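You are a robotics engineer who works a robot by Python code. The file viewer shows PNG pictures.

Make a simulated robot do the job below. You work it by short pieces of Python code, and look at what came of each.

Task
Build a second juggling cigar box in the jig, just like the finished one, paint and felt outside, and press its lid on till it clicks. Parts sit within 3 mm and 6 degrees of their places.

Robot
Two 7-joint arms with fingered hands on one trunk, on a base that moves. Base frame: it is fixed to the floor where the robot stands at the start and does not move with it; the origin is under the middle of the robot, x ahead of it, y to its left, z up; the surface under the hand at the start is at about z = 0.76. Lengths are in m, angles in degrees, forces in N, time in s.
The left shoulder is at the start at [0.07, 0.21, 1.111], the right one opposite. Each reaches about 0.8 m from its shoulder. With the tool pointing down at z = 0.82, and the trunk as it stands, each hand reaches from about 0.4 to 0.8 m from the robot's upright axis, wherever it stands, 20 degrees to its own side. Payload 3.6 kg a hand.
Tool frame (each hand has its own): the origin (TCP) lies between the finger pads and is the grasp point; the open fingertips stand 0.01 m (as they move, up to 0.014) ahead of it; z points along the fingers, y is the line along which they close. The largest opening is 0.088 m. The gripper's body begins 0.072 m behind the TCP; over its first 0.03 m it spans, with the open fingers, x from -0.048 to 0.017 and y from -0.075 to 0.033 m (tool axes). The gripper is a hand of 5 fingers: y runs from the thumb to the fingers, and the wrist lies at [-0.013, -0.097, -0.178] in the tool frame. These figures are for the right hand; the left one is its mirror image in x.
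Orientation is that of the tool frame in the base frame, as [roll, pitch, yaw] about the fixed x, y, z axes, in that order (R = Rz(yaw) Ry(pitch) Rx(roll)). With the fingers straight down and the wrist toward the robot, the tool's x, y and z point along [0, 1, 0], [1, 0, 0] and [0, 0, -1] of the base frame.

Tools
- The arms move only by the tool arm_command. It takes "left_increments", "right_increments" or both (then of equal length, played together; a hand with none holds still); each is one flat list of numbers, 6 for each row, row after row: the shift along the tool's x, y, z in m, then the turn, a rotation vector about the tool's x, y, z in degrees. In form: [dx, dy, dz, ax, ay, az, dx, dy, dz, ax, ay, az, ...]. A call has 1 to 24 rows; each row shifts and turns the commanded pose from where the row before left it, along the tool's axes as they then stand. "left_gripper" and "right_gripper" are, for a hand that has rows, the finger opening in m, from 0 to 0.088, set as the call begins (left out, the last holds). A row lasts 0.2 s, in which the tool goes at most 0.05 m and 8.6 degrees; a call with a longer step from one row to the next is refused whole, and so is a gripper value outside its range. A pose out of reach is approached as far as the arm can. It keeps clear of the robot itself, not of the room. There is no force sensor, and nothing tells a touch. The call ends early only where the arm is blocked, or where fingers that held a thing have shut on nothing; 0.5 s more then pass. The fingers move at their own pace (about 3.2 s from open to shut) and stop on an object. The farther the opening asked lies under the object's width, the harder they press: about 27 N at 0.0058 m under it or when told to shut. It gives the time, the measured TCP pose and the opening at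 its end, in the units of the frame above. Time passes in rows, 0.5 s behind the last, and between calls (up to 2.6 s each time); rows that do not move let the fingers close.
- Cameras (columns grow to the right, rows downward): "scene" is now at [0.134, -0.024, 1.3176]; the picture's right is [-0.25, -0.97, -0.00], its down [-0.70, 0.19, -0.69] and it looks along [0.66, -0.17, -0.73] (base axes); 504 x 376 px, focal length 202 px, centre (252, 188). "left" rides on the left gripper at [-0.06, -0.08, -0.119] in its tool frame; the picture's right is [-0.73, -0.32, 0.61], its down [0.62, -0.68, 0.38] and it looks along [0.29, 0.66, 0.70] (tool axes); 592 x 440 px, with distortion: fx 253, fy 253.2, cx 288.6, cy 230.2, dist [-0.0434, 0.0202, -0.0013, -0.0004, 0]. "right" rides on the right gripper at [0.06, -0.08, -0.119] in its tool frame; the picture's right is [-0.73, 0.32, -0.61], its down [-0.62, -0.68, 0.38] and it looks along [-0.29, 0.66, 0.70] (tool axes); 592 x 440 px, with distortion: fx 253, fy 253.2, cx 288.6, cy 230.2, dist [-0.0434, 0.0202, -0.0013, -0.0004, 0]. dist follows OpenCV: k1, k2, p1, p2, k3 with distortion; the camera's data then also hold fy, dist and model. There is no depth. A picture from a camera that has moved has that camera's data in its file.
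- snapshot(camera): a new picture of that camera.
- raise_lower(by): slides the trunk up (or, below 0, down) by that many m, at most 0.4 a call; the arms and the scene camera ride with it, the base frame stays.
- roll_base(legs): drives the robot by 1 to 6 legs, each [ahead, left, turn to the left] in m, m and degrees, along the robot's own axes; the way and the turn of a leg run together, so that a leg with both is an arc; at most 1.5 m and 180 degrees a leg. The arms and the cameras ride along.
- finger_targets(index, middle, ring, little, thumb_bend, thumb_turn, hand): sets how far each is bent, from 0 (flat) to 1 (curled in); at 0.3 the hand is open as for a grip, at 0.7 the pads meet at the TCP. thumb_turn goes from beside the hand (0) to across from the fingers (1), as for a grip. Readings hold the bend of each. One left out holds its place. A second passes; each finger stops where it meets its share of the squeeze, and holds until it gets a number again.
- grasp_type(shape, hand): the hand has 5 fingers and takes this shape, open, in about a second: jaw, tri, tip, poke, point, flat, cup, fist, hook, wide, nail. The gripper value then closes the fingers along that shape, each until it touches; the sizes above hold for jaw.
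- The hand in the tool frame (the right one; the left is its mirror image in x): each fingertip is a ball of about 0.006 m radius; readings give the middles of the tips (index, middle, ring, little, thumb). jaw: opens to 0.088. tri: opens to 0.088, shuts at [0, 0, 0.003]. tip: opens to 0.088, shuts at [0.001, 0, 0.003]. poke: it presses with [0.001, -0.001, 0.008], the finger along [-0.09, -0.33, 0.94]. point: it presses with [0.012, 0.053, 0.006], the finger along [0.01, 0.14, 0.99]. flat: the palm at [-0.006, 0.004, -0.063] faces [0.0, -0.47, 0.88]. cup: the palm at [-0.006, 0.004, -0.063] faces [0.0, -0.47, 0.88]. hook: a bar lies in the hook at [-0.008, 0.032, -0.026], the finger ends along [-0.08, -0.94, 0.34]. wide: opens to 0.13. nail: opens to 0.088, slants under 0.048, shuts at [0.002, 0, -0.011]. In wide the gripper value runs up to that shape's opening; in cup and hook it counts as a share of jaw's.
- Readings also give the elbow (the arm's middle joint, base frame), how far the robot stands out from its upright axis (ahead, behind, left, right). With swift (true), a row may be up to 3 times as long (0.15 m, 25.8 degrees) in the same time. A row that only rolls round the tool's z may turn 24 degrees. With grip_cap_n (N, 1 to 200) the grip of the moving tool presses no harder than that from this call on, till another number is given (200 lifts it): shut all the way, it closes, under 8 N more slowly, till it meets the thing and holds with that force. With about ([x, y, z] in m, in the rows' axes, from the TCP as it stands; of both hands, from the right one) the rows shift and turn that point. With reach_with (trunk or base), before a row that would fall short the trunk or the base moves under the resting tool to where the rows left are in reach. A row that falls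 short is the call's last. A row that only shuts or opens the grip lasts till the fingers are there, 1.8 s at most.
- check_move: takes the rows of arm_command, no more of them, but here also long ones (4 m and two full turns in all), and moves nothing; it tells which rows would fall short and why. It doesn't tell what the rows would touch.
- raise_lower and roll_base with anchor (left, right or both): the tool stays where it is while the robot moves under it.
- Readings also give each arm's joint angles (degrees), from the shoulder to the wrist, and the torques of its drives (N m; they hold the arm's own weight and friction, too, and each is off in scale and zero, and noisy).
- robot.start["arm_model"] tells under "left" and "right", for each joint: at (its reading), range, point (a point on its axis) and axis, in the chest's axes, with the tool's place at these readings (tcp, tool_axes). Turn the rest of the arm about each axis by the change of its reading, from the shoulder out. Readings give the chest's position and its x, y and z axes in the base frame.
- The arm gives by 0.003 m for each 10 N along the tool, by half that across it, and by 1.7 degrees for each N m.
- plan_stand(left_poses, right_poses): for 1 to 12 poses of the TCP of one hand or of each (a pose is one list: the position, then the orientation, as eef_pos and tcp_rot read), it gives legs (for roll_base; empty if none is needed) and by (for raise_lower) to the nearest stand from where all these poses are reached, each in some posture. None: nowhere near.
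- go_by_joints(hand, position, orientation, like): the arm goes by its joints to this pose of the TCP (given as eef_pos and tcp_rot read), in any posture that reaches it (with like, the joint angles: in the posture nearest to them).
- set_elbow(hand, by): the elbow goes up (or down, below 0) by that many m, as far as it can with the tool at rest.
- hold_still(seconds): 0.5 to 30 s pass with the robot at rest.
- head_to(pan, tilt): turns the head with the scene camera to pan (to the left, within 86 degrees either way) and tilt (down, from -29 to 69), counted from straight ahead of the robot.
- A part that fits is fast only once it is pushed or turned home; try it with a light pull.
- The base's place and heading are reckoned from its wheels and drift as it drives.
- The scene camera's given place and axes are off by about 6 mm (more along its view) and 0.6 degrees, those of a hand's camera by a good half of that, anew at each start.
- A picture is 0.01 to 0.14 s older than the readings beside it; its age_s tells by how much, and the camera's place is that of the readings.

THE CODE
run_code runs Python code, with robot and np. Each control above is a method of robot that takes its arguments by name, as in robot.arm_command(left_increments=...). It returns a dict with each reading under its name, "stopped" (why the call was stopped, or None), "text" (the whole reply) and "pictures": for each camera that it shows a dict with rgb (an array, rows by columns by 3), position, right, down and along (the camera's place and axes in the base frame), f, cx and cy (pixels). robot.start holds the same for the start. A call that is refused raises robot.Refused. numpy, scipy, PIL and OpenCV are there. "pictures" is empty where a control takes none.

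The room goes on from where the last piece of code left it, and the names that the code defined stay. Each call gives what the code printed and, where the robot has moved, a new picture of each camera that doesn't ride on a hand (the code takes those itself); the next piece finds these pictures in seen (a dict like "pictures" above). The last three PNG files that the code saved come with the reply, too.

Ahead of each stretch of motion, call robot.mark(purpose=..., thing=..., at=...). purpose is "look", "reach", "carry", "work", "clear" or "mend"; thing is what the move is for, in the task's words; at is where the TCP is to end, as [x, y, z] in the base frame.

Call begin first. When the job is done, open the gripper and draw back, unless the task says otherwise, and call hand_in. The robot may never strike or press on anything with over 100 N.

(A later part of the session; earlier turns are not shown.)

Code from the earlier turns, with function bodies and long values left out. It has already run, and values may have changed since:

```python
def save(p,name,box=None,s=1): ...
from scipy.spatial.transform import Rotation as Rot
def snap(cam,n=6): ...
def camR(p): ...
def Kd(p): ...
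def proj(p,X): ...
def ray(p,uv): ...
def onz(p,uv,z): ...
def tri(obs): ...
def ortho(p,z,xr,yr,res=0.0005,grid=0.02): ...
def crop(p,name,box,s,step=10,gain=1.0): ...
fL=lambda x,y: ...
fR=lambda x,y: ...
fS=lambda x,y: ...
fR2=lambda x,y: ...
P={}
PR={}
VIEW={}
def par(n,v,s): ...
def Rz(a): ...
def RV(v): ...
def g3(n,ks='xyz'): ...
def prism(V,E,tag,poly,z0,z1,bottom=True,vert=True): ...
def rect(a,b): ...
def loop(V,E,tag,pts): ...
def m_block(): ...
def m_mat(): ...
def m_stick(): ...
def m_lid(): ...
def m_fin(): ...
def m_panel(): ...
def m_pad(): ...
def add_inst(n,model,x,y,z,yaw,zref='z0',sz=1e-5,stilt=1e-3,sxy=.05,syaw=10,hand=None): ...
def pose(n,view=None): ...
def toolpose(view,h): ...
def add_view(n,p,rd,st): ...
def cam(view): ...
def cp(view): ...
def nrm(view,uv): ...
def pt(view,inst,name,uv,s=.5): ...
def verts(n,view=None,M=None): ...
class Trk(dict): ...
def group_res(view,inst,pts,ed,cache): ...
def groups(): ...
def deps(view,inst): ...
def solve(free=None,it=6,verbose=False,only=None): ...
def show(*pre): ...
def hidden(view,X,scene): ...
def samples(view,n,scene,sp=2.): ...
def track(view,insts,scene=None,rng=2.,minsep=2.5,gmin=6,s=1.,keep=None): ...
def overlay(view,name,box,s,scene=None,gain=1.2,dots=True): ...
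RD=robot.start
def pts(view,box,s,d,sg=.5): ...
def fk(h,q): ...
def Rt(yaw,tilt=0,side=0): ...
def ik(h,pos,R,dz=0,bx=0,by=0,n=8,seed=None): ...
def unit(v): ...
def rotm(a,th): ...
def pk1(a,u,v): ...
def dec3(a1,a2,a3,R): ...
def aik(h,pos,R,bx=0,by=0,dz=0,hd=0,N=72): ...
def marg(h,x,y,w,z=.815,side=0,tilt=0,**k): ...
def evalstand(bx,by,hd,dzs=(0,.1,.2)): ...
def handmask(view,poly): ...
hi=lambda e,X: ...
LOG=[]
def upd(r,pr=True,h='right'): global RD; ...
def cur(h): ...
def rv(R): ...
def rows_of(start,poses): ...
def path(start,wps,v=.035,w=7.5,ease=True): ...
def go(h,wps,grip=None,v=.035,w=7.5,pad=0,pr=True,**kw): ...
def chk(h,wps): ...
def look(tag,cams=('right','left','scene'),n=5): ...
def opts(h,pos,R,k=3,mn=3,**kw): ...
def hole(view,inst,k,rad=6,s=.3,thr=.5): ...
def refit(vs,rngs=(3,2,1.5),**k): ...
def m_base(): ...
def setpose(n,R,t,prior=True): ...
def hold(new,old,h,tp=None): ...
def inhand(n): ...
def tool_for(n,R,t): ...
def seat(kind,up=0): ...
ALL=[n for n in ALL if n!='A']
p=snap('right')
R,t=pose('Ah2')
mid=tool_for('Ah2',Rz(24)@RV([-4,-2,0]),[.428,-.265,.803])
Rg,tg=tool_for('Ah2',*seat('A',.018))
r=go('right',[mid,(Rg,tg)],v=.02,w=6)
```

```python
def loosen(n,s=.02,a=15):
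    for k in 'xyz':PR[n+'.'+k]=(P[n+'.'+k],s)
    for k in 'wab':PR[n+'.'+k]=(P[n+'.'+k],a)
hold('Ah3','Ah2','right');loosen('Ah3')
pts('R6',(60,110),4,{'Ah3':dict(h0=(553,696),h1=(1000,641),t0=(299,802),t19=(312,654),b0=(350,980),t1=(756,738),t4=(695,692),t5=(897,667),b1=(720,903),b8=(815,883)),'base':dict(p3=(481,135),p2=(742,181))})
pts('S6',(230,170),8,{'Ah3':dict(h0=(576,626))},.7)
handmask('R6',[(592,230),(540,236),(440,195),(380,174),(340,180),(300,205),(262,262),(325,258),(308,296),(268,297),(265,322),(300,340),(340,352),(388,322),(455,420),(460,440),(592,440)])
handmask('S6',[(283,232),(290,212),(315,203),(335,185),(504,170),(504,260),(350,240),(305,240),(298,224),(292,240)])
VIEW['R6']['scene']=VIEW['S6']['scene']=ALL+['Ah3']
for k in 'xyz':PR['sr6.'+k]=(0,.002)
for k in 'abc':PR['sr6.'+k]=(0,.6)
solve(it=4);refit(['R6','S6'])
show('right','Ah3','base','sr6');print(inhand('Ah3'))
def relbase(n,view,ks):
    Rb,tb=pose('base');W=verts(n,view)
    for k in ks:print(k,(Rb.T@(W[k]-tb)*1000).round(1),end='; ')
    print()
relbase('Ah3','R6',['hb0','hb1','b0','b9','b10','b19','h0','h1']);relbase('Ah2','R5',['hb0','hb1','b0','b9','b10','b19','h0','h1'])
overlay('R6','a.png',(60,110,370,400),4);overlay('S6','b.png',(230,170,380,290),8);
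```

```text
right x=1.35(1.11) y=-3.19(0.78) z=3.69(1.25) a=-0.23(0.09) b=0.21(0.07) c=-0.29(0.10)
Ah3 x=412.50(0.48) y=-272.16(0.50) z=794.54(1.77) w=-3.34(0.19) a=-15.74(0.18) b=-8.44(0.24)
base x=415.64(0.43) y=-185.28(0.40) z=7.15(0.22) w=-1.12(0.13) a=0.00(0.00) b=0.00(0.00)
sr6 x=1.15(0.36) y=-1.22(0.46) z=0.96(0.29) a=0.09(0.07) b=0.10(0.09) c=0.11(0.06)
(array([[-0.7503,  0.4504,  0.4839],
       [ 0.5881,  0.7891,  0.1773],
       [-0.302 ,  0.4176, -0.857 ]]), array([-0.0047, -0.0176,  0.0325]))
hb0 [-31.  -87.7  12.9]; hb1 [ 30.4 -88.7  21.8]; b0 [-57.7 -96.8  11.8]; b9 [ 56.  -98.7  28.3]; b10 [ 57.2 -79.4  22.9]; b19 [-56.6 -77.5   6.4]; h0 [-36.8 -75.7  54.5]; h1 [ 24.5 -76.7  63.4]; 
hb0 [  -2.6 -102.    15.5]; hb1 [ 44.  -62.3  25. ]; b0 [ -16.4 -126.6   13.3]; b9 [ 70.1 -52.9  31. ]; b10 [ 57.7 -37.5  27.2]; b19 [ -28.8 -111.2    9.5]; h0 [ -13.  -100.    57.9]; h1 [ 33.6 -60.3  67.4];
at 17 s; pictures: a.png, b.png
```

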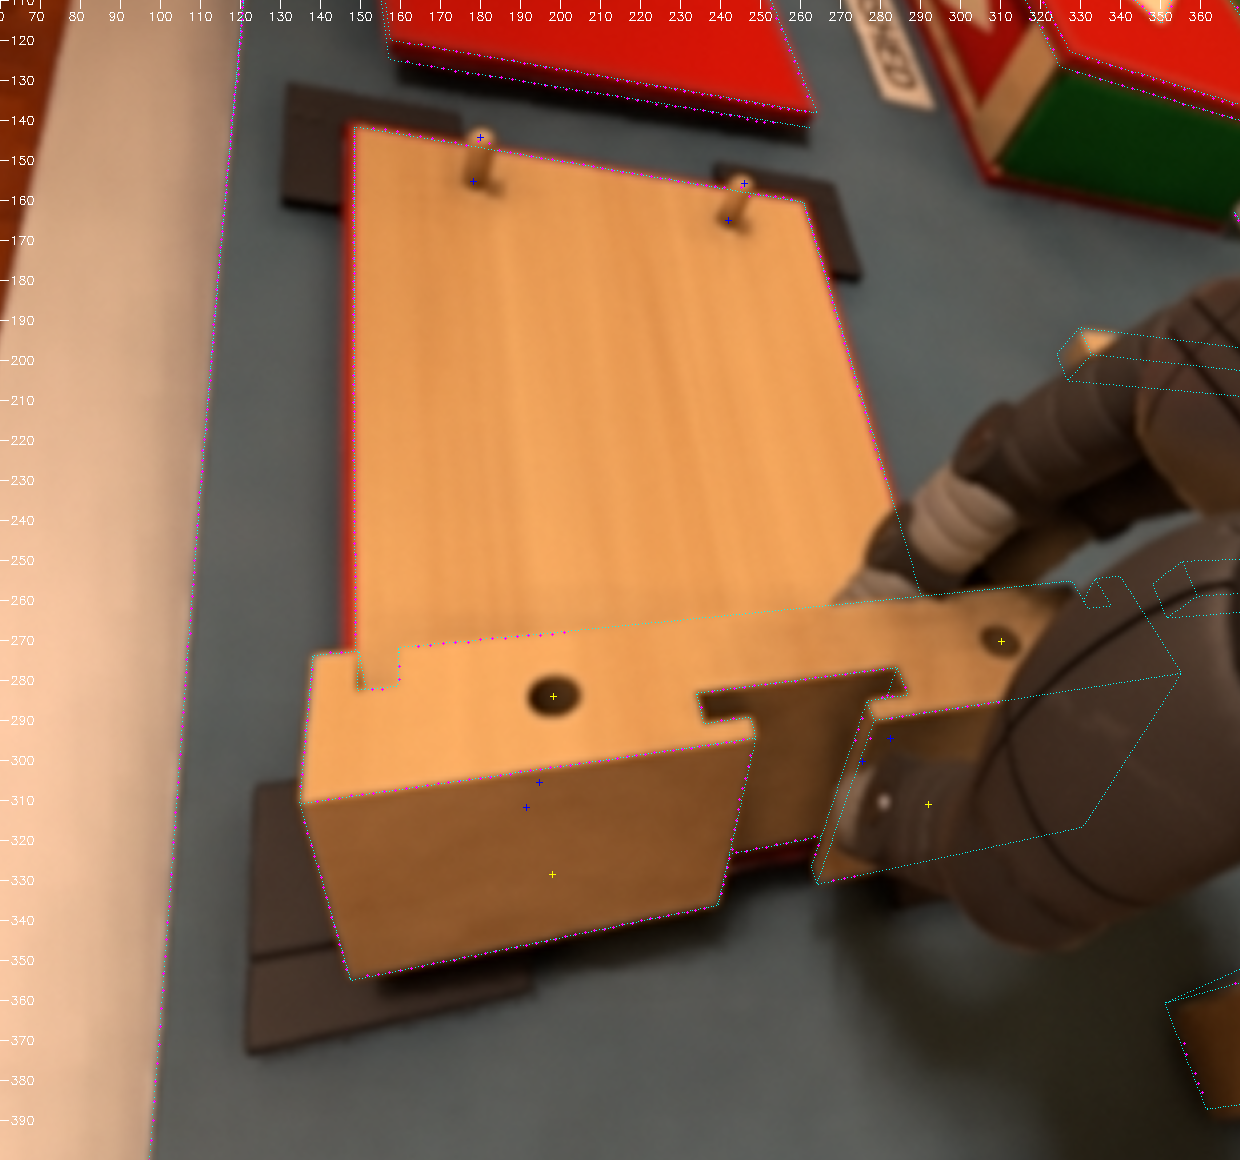

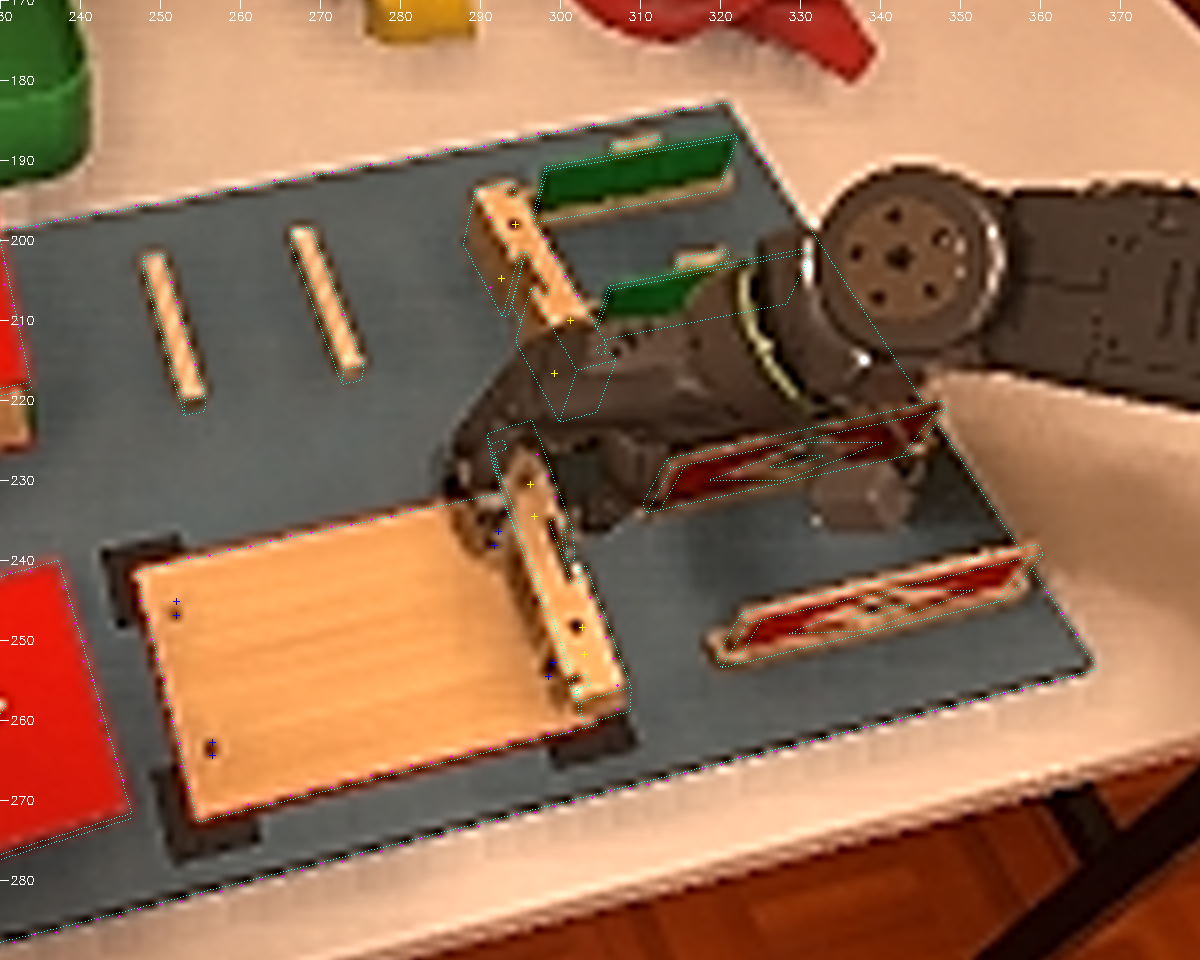

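```python
R_,t_=cur('right');print([ (l['right_width'],l['right_bend']) for l in LOG])
r=go('right',[(R_,t_+[0,-.006,.003]),(R_,t_+[0,-.007,.02])],v=.007)
print(r['right_fingertips'],r['right_bend'])
look('7',('right','scene'))
VIEW['R7']['scene']=VIEW['S7']['scene']=ALL+['Ah3']
overlay('R7','a.png',(60,110,370,400),4);
```

```text
[(0.0881, [0.3, 0.3, 0.3, 0.3, 0.3, 0.97]), (0.0865, [0.31, 0.3, 0.91, 0.92, 0.3, 0.97]), (0.0865, [0.31, 0.3, 0.95, 0.96, 0.3, 0.97]), (0.0444, [0.5, 0.5, 0.95, 0.96, 0.5, 1.0]), (0.0179, [0.63, 0.64, 0.95, 0.96, 0.61, 1.0]), (0.0104, [0.71, 0.62, 1.0, 1.0, 0.63, 1.0]), (0.0104, [0.68, 0.6, 1.0, 1.0, 0.61, 1.0])]
t 18.1 stopped None right [0.4241, -0.2688, 0.8445] [177.5, -13.4, 141.8] w 0.0115 
  q [52.1, 71.6, -84.6, 100.1, 114.0, -34.1, -44.5] tau [14.1, 1.51, 5.12, 2.94, 1.87, 0.67, 0.3] chest [0.0026, -0.0041, 1.2309]
[[0.0053, 0.0106, 0.0028], [-0.0092, 0.0136, 0.0042], [-0.021, -0.0044, -0.0554], [-0.0302, -0.0047, -0.0586], [-0.0048, -0.0156, 0.0017]] [0.67, 0.62, 1.0, 1.0, 0.6, 1.0]
at 18 s; pictures: scene, a.png
```

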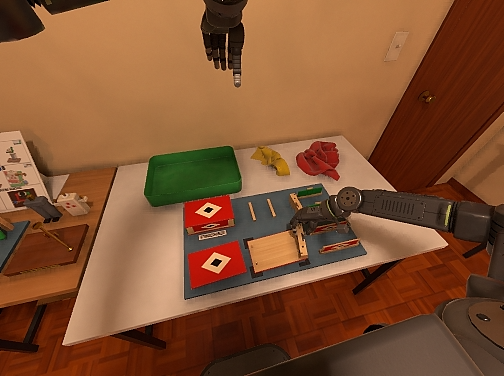

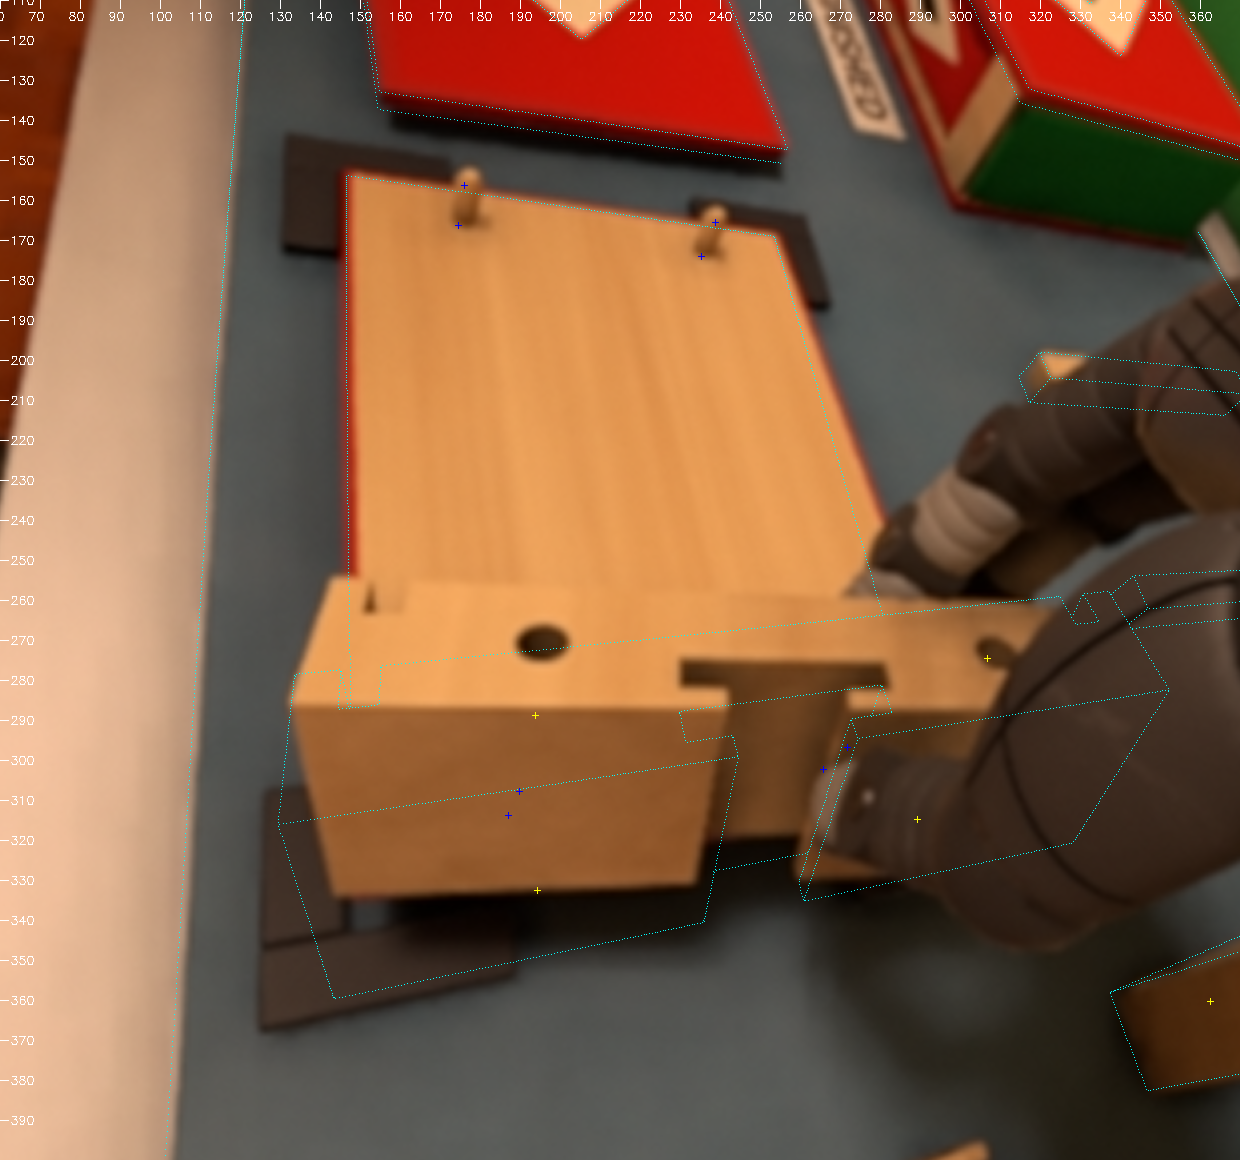

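```python
hold('Ah4','Ah3','right');loosen('Ah4')
add_inst('base7',m_base,0,0,0,0);setpose('base7',*pose('base'));loosen('base7',.01,5)
pts('R7',(60,110),4,{'Ah4':dict(h0=(542,642),t0=(290,702),t19=(330,577),b0=(334,897),t1=(729,709),t4=(680,659),t5=(885,663),b1=(696,885),b8=(797,882)),'base7':dict(p3=(469,175),p2=(716,212))})
VIEW['R7']['mask']=VIEW['R6']['mask'];VIEW['S7']['mask']=VIEW['S6']['mask']
VIEW['R7']['scene']=VIEW['S7']['scene']=[n for n in ALL if n!='base']+['Ah4','base7']
for k in 'xyz':PR['sr7.'+k]=(0,.002)
for k in 'abc':PR['sr7.'+k]=(0,.6)
solve(it=4);refit(['R7','S7'])
show('Ah4','base','base7','sr7');print(inhand('Ah4'))
relbase('Ah4','R7',['hb0','hb1','b0','b9','b10','b19','h0','h1']);relbase('base7','R7',['p0','p1','t0','t1','t2','t3'])
overlay('R7','a.png',(60,110,370,400),4,gain=1.6);crop(VIEW['S7'],'b.png',(240,200,330,285),12,gain=1.3);crop(VIEW['S6'],'c.png',(240,200,330,285),12,gain=1.3);
def jac(h,q):
    R,t,_=fk(h,q);J=[]
    for i in range(7):
        d=np.array(q,float);d[i]+=.01;R2,t2,_=fk(h,d);J.append(np.r_[t2-t,np.radians(rv(R2@R.T))]/np.radians(.01))
    return np.array(J).T
print(jac('right',RD['right_joint angles']))
```

```text
Ah4 x=412.39(0.47) y=-275.56(0.51) z=811.92(1.74) w=-13.26(0.21) a=-14.91(0.19) b=-10.38(0.26)
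base x=415.76(0.43) y=-185.30(0.39) z=7.27(0.22) w=-1.17(0.12) a=0.00(0.00) b=0.00(0.00)
base7 x=416.06(0.46) y=-184.07(0.91) z=15.64(0.71) w=-0.92(0.22) a=-5.33(0.56) b=0.34(0.35)
sr7 x=-0.60(0.36) y=0.60(0.42) z=0.02(0.27) a=-0.07(0.07) b=0.06(0.09) c=-0.03(0.06)
(array([[-0.8168,  0.3165,  0.4824],
       [ 0.4521,  0.8705,  0.1944],
       [-0.3584,  0.3768, -0.8541]]), array([-0.0027, -0.014 ,  0.0323]))
hb0 [-32.2 -84.1  28.8]; hb1 [ 27.8 -95.5  39.8]; b0 [-60.1 -88.7  26.6]; b9 [  51.2 -109.8   47.1]; b10 [ 55.8 -90.8  41.9]; b19 [-55.6 -69.7  21.4]; h0 [-37.4 -71.5  70.2]; h1 [ 22.6 -82.9  81.2]; 
p0 [-30.7 -71.   28.5]; p1 [ 32.1 -70.8  28.2]; t0 [-55.4 -84.4  16.7]; t1 [ 56.7 -84.   16. ]; t2 [56.  86.9  0.1]; t3 [-56.2  86.4   0.7]; 
[[ 0.3828 -0.0432  0.3527 -0.1821 -0.026   0.1995 -0.0153]
 [ 0.0007 -0.5134  0.0279  0.3798  0.1131  0.0079  0.0243]
 [ 0.353   0.0345  0.3213  0.1294  0.0739  0.0343  0.0145]
 [ 0.     -0.6127  0.2495  0.5395  0.748   0.1338  0.2549]
 [-1.     -0.0016 -0.9493 -0.028   0.4749 -0.7922  0.6081]
 [ 0.002  -0.7903 -0.1915  0.8415 -0.4637 -0.5954 -0.7518]]
at 18 s; pictures: a.png, b.png, c.png
```

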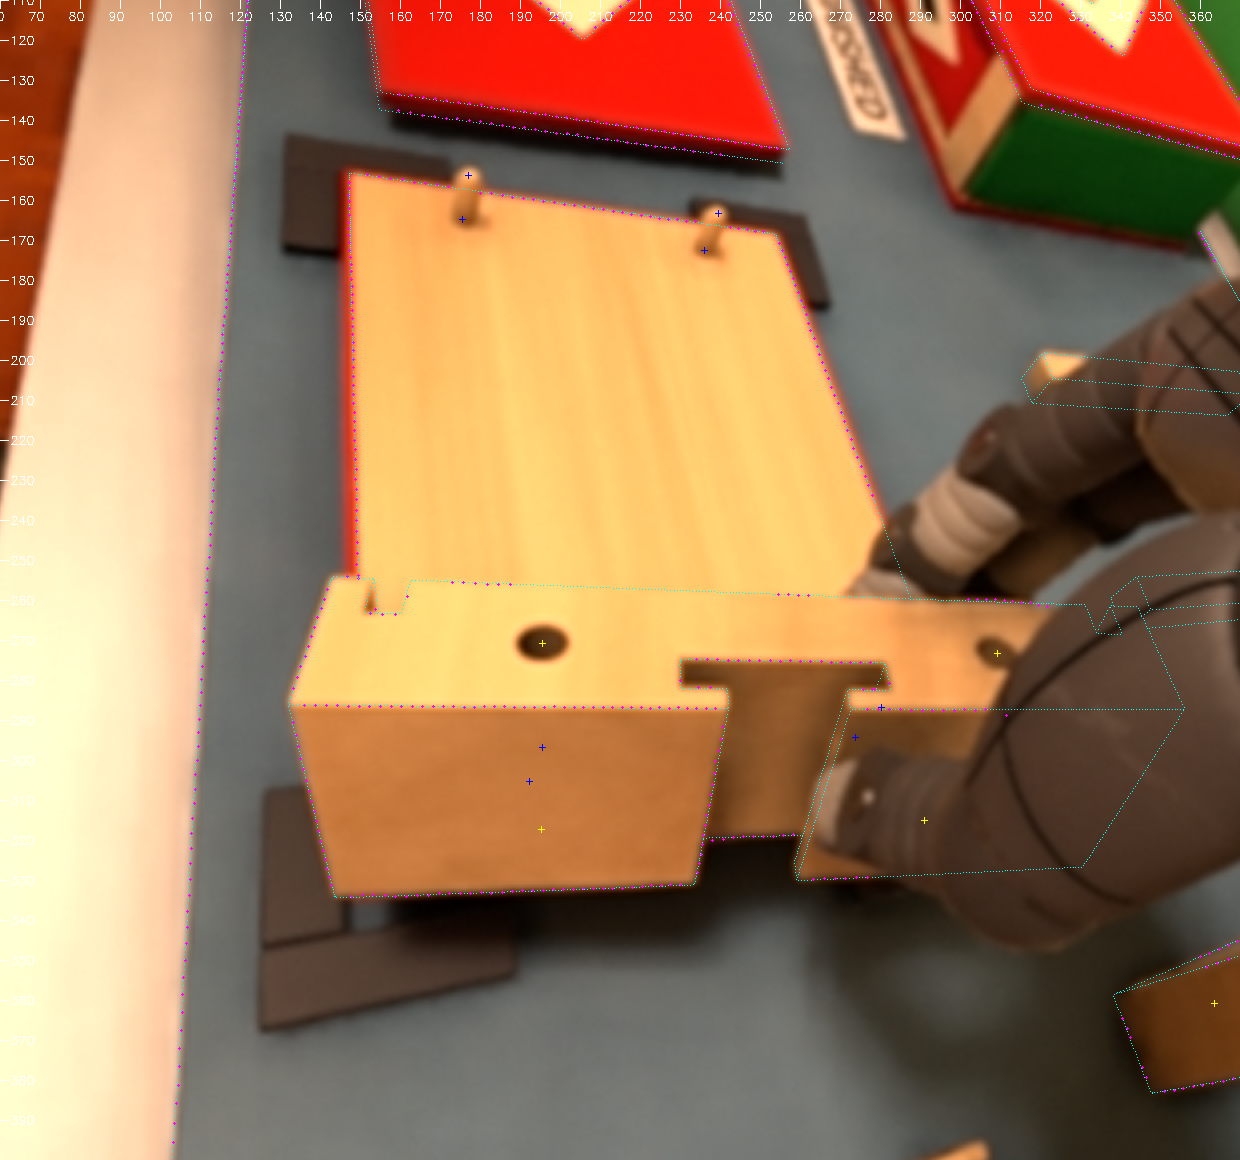

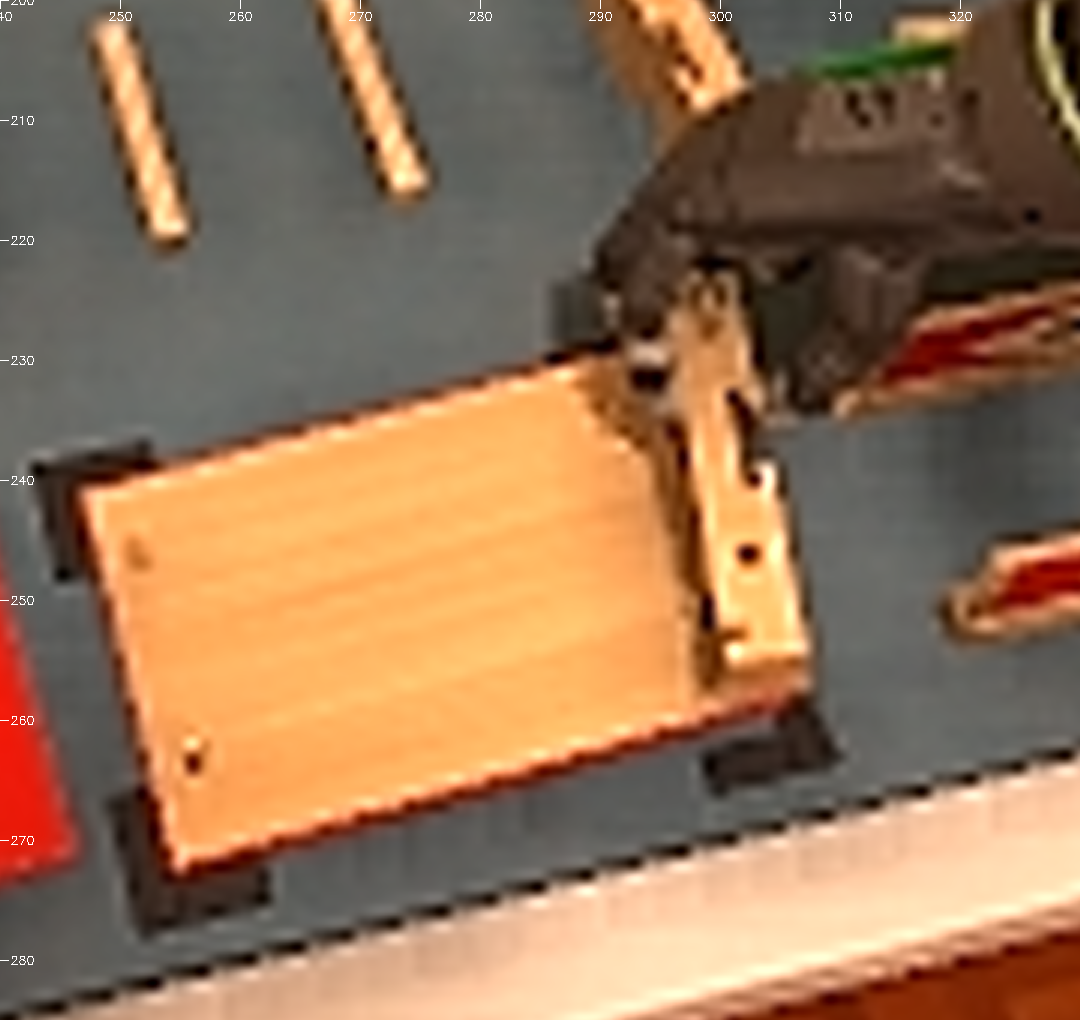

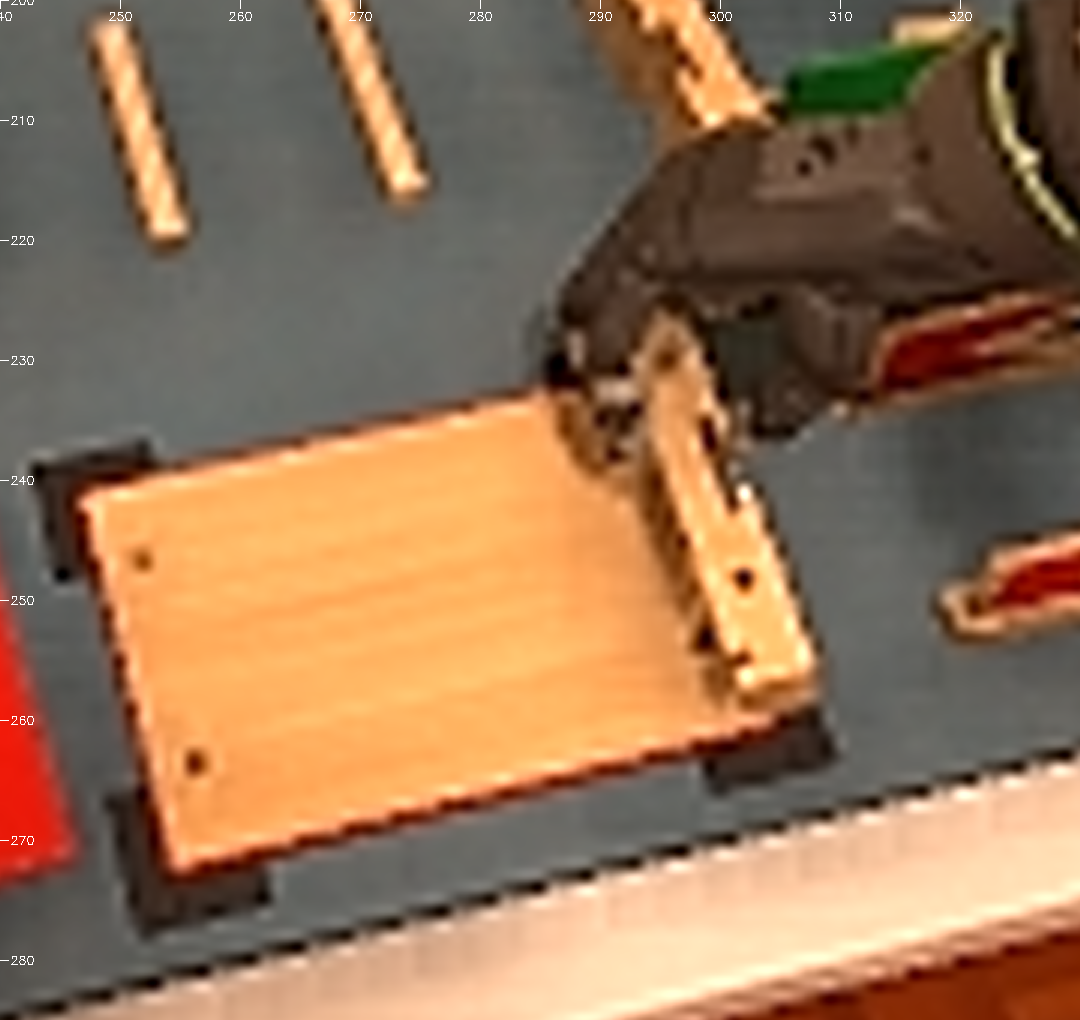

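```python
R_,t_=cur('right')
robot.mark(purpose='mend',thing='end block',at=[float(x) for x in t_+[0,-.022,-.017]])
r=go('right',[(R_,t_+[0,-.001,-.0175]),(R_,t_+[0,-.022,-.0175])],v=.005)
print(r['right_fingertips'],r['right_bend'])
look('8',('right','scene'))
VIEW['R8']['scene']=VIEW['S8']['scene']=ALL+['Ah4']
overlay('R8','a.png',(60,110,370,400),4);
```

```text
t 20.5 stopped None right [0.4248, -0.2857, 0.8294] [176.8, -13.6, 141.6] w 0.0086 
  q [50.8, 71.6, -85.6, 95.7, 121.7, -33.8, -53.9] tau [11.94, 4.8, 4.48, 0.88, 0.53, 0.06, -0.01] chest [0.0026, -0.0031, 1.2298]
[[0.0056, 0.0099, 0.0031], [-0.0086, 0.0022, -0.001], [-0.021, -0.0044, -0.0554], [-0.0302, -0.0047, -0.0586], [0.0192, -0.0003, -0.0039]] [0.66, 0.72, 1.0, 1.0, 0.68, 0.9]
at 21 s; pictures: scene, a.png
```

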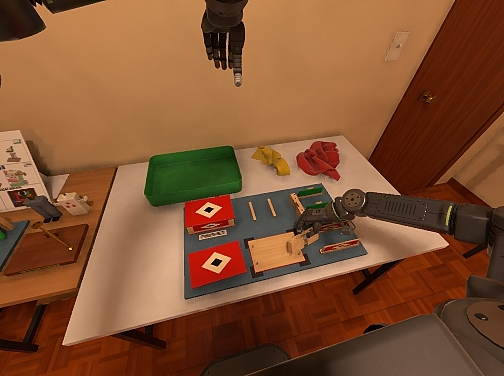

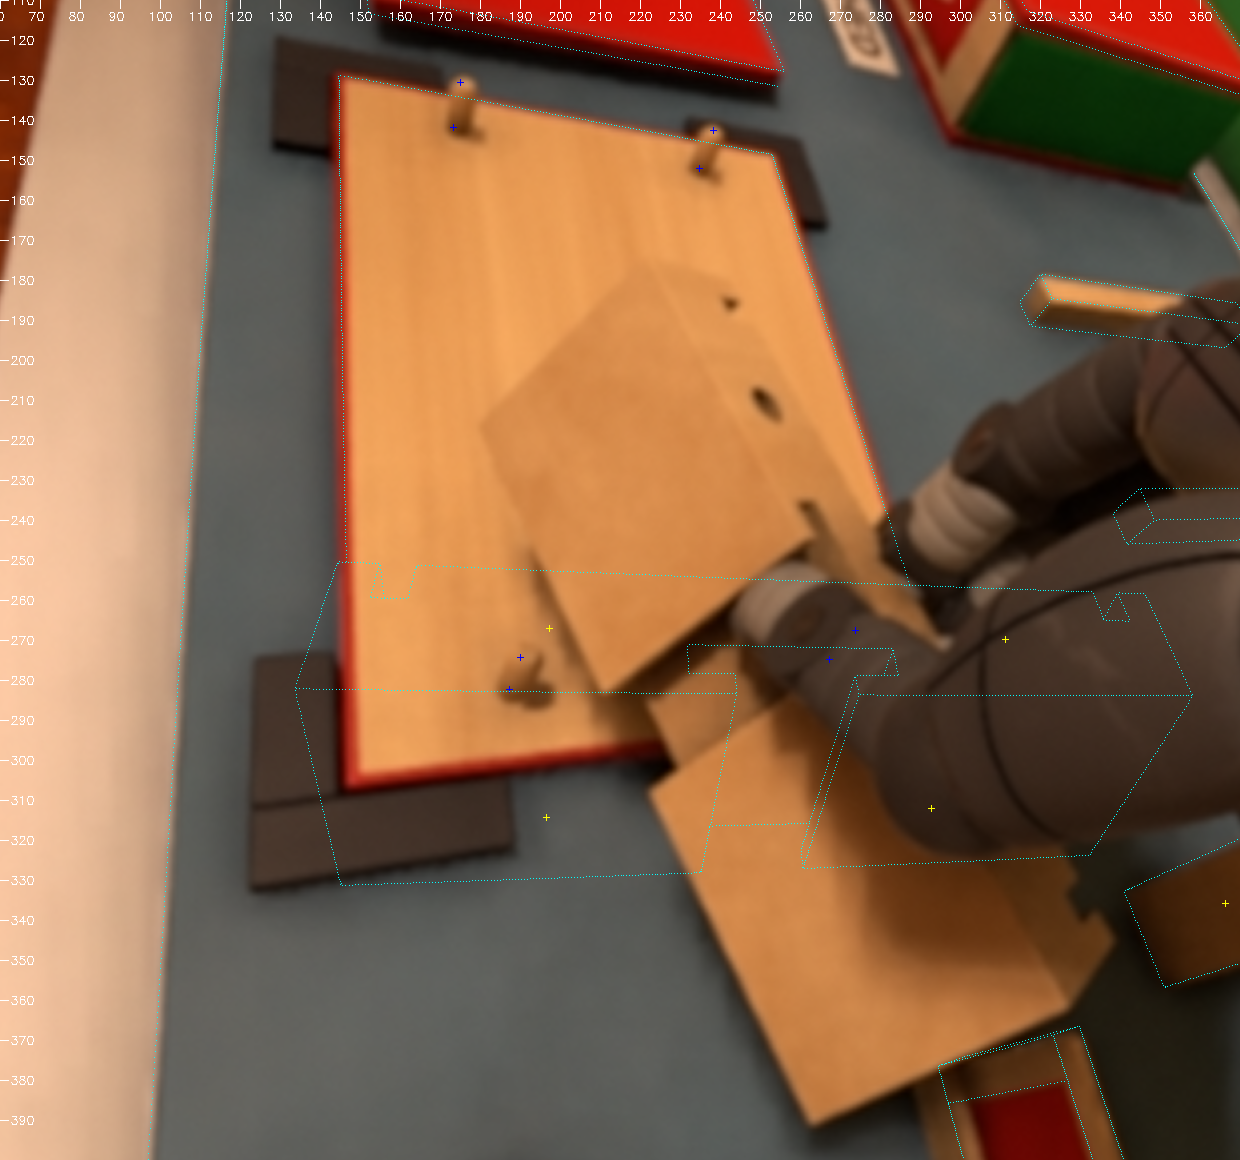

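```python
hold('Ah5','Ah4','right');setpose('Ah5',Rz(-75)@RV([-20,0,0]),[.41,-.285,.805]);loosen('Ah5',.03,30)
pts('R8',(60,110),4,{'Ah5':dict(h0=(766,404),t0=(650,258),b0=(479,427),t1=(816,537),b1=(605,697),b8=(647,792),b9=(812,1127),t9=(1068,1007),t10=(1118,940))},1)
handmask('R8',[(592,230),(540,236),(440,195),(380,174),(340,180),(300,205),(275,245),(290,266),(265,246),(238,262),(275,297),(290,322),(330,326),(388,322),(455,420),(460,440),(592,440)])
VIEW['R8']['scene']=VIEW['S8']['scene']=ALL+['Ah5']
solve(it=8,free=lambda n:n.startswith('Ah5.'));VIEW['R8']['insts']=[n for n in ALL if n!='base']+['Ah5'];refit(['R8'])
show('Ah5','sr8');print(inhand('Ah5'))
relbase('Ah5','R8',['hb0','hb1','b0','b9','b10','b19','t9','t10']);relbase('P2','R8',['t0','t3'])
overlay('R8','a.png',(60,110,370,420),3.6,gain=1.3);overlay('S8','b.png',(240,190,360,285),10,gain=1.3);
Ro,to=inhand('Ah5');print((np.array(RD['right_fingertips'])-to)@Ro*1000)
```

```text
Ah5 x=400.86(0.43) y=-278.59(0.41) z=802.78(1.36) w=-73.60(0.24) a=-26.11(0.38) b=2.78(0.29)
sr8 x=-0.10(0.25) y=0.06(0.29) z=0.50(0.22) a=0.02(0.06) b=0.01(0.07) c=0.01(0.05)
(array([[-0.7982, -0.598 , -0.0728],
       [-0.5757,  0.7217,  0.3844],
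       [-0.1773,  0.3488, -0.9203]]), array([ 0.0163, -0.011 ,  0.0308]))
hb0 [-22.2 -64.   28.1]; hb1 [  -4.1 -123.4   25.1]; b0 [-38.6 -41.4  33.7]; b9 [  -5.  -151.6   28.3]; b10 [  12.3 -145.9   19.4]; b19 [-21.3 -35.7  24.8]; t9 [  13.9 -147.8   67.3]; t10 [  31.1 -142.1   58.4]; 
t0 [  32.5 -151.    34.1]; t3 [  37.5 -151.    34.4]; 
[[ 1.3713 11.8441 34.2741]
 [17.8657 13.3485 36.1208]
 [41.2107 -2.9731 84.5491]
 [49.2944  1.1956 88.0484]
 [-2.371  -6.0905 35.8047]]
at 21 s; pictures: a.png, b.png
```

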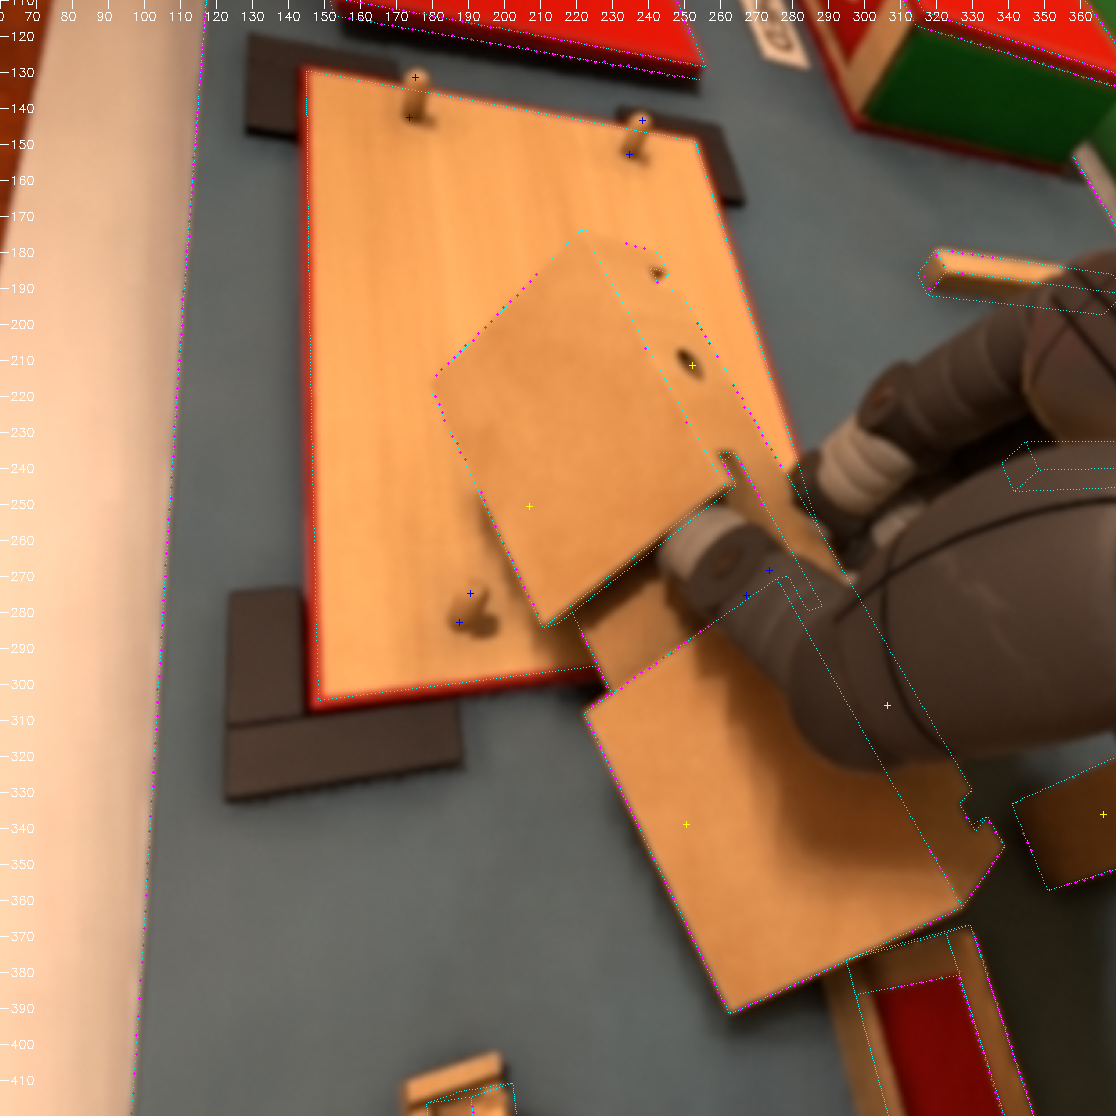

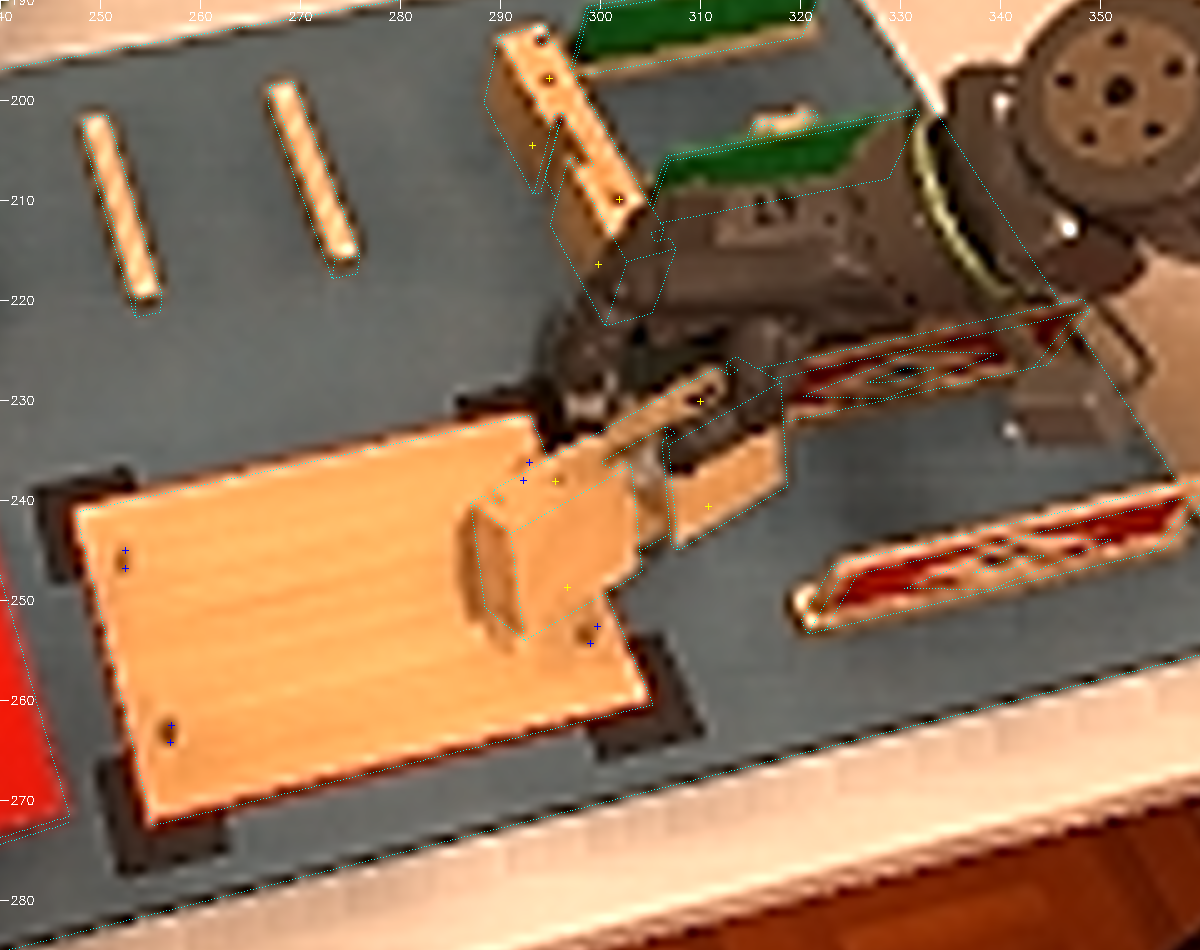

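```python
Rb,tb=pose('base')
wp=[tool_for('Ah5',Rz(-60)@RV([-8,0,0]),tb+[-.008,-.03,.025]),tool_for('Ah5',Rz(-48),tb+[-.005,.01,.008]),tool_for('Ah5',Rz(-48),tb+[-.005,.01,.001])]
c=chk('right',wp);print(c,Rot.from_matrix(wp[-1][0]).as_euler('xyz',degrees=True),wp[-1][1])
if c.startswith('every'):
    robot.mark(purpose='mend',thing='end block',at=[float(x) for x in wp[-1][1]])
    r=go('right',wp,v=.02,w=6)
    print(r['right_fingertips'],r['right_bend'])
    look('9',('right','scene'))
    VIEW['R9']['scene']=VIEW['S9']['scene']=ALL+['Ah5']
    overlay('R9','a.png',(60,110,370,420),3.6);overlay('S9','b.png',(230,190,350,285),10,gain=1.3);
```

```text
every row is in reach
right fingertips at the last pose, as now bent (base frame): [[0.421, -0.168, 0.812], [0.431, -0.18, 0.814], [0.435, -0.207, 0.862], [0.445, -0.211, 0.866], [0.404, -0.177, 0.814]] [157.3274   4.1748 168.838 ] [ 0.4241 -0.1795  0.8115]
t 22.8 stopped None right [0.4235, -0.1794, 0.8104] [157.4, 4.4, 168.9] w 0.0082 
  q [34.6, 60.1, -71.6, 93.6, 136.4, -34.5, -101.5] tau [12.46, 5.08, 3.84, 1.52, 0.44, -0.1, -0.02] chest [0.0037, -0.0015, 1.231]
[[0.0061, 0.0116, 0.0026], [-0.0074, 0.0046, 0.0009], [-0.021, -0.0044, -0.0554], [-0.0302, -0.0047, -0.0586], [0.0159, -0.0032, -0.0023]] [0.65, 0.71, 1.0, 1.0, 0.68, 0.92]
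at 23 s; pictures: scene, a.png, b.png
```

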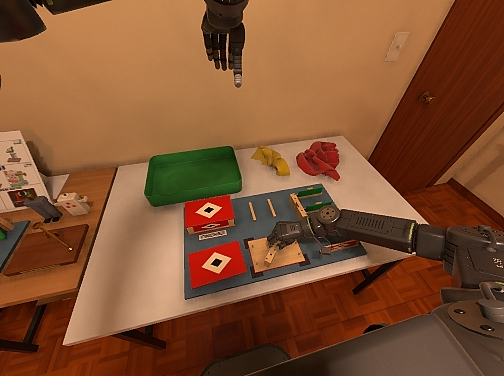

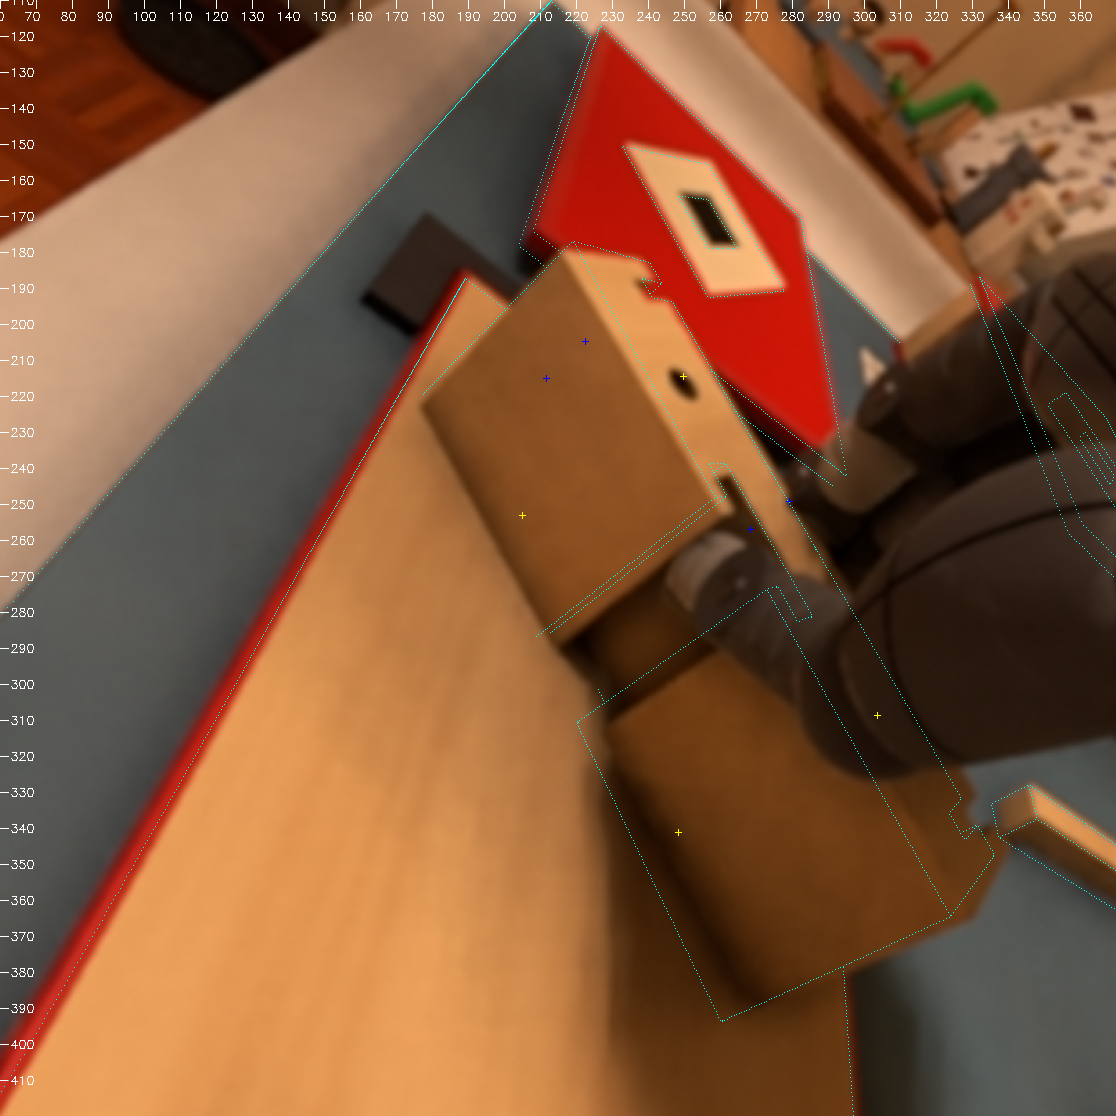

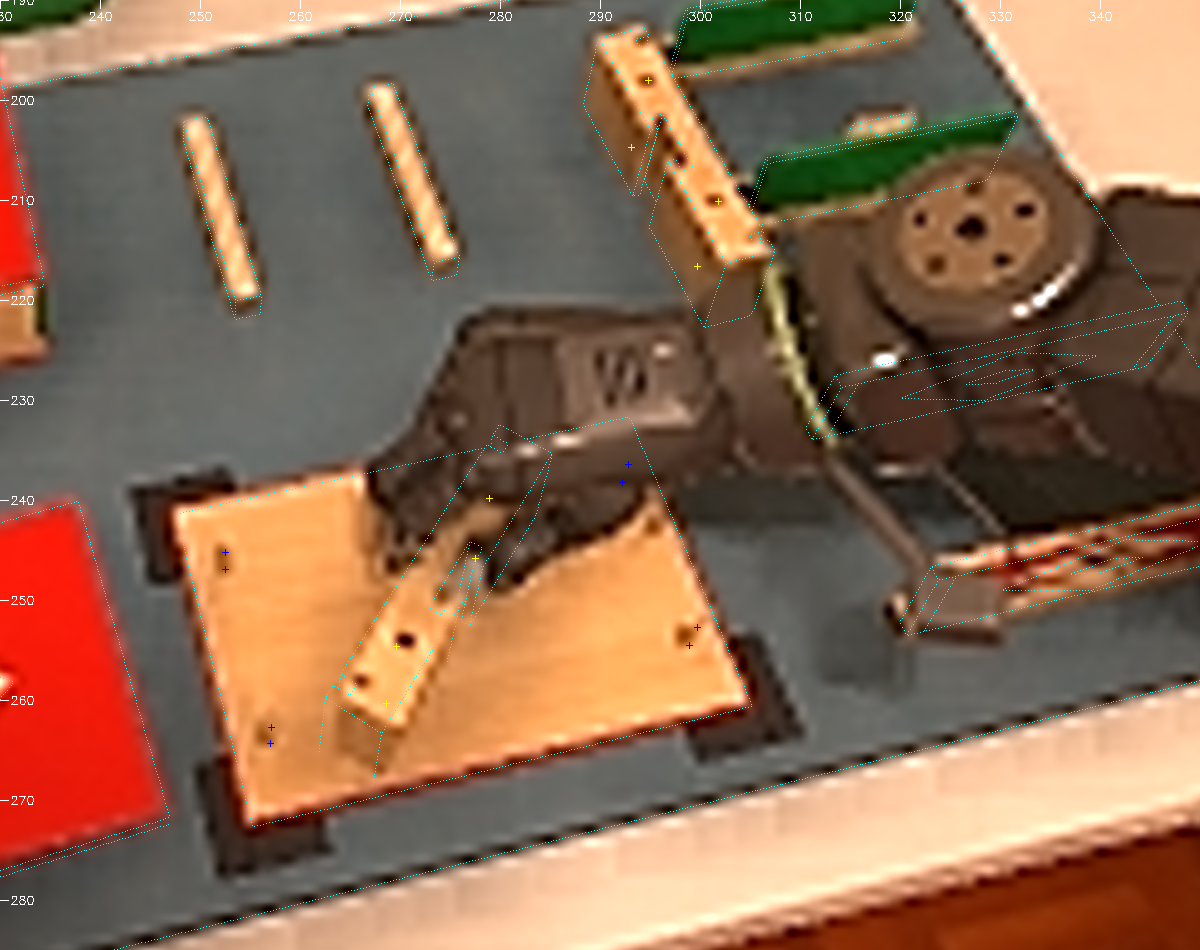

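```python
r=upd(robot.arm_command(right_increments=[0.]*6,right_gripper=0.046,grip_cap_n=8))
print(r['right_fingertips'],r['right_bend'])
look('10',('right','scene'))
VIEW['R10']['scene']=VIEW['S10']['scene']=ALL+['Ah5']
overlay('R10','a.png',(60,110,370,420),3.6,gain=1.6);overlay('S10','b.png',(230,190,350,285),10,gain=1.3);
```

```text
t 24.2 stopped None right [0.4237, -0.1793, 0.8102] [157.4, 4.3, 168.9] w 0.0453 
  q [34.6, 60.0, -71.6, 93.5, 136.4, -34.5, -101.4] tau [12.46, 5.42, 3.97, 1.73, 0.5, -0.06, 0.0] chest [0.0039, -0.0014, 1.231]
[[0.0073, 0.0297, 0.004], [-0.0068, 0.0286, 0.0026], [-0.021, -0.0056, -0.048], [-0.0314, -0.0064, -0.0522], [0.0014, -0.0299, 0.0029]] [0.48, 0.5, 0.96, 0.97, 0.5, 0.99]
at 24 s; pictures: scene, a.png, b.png
```

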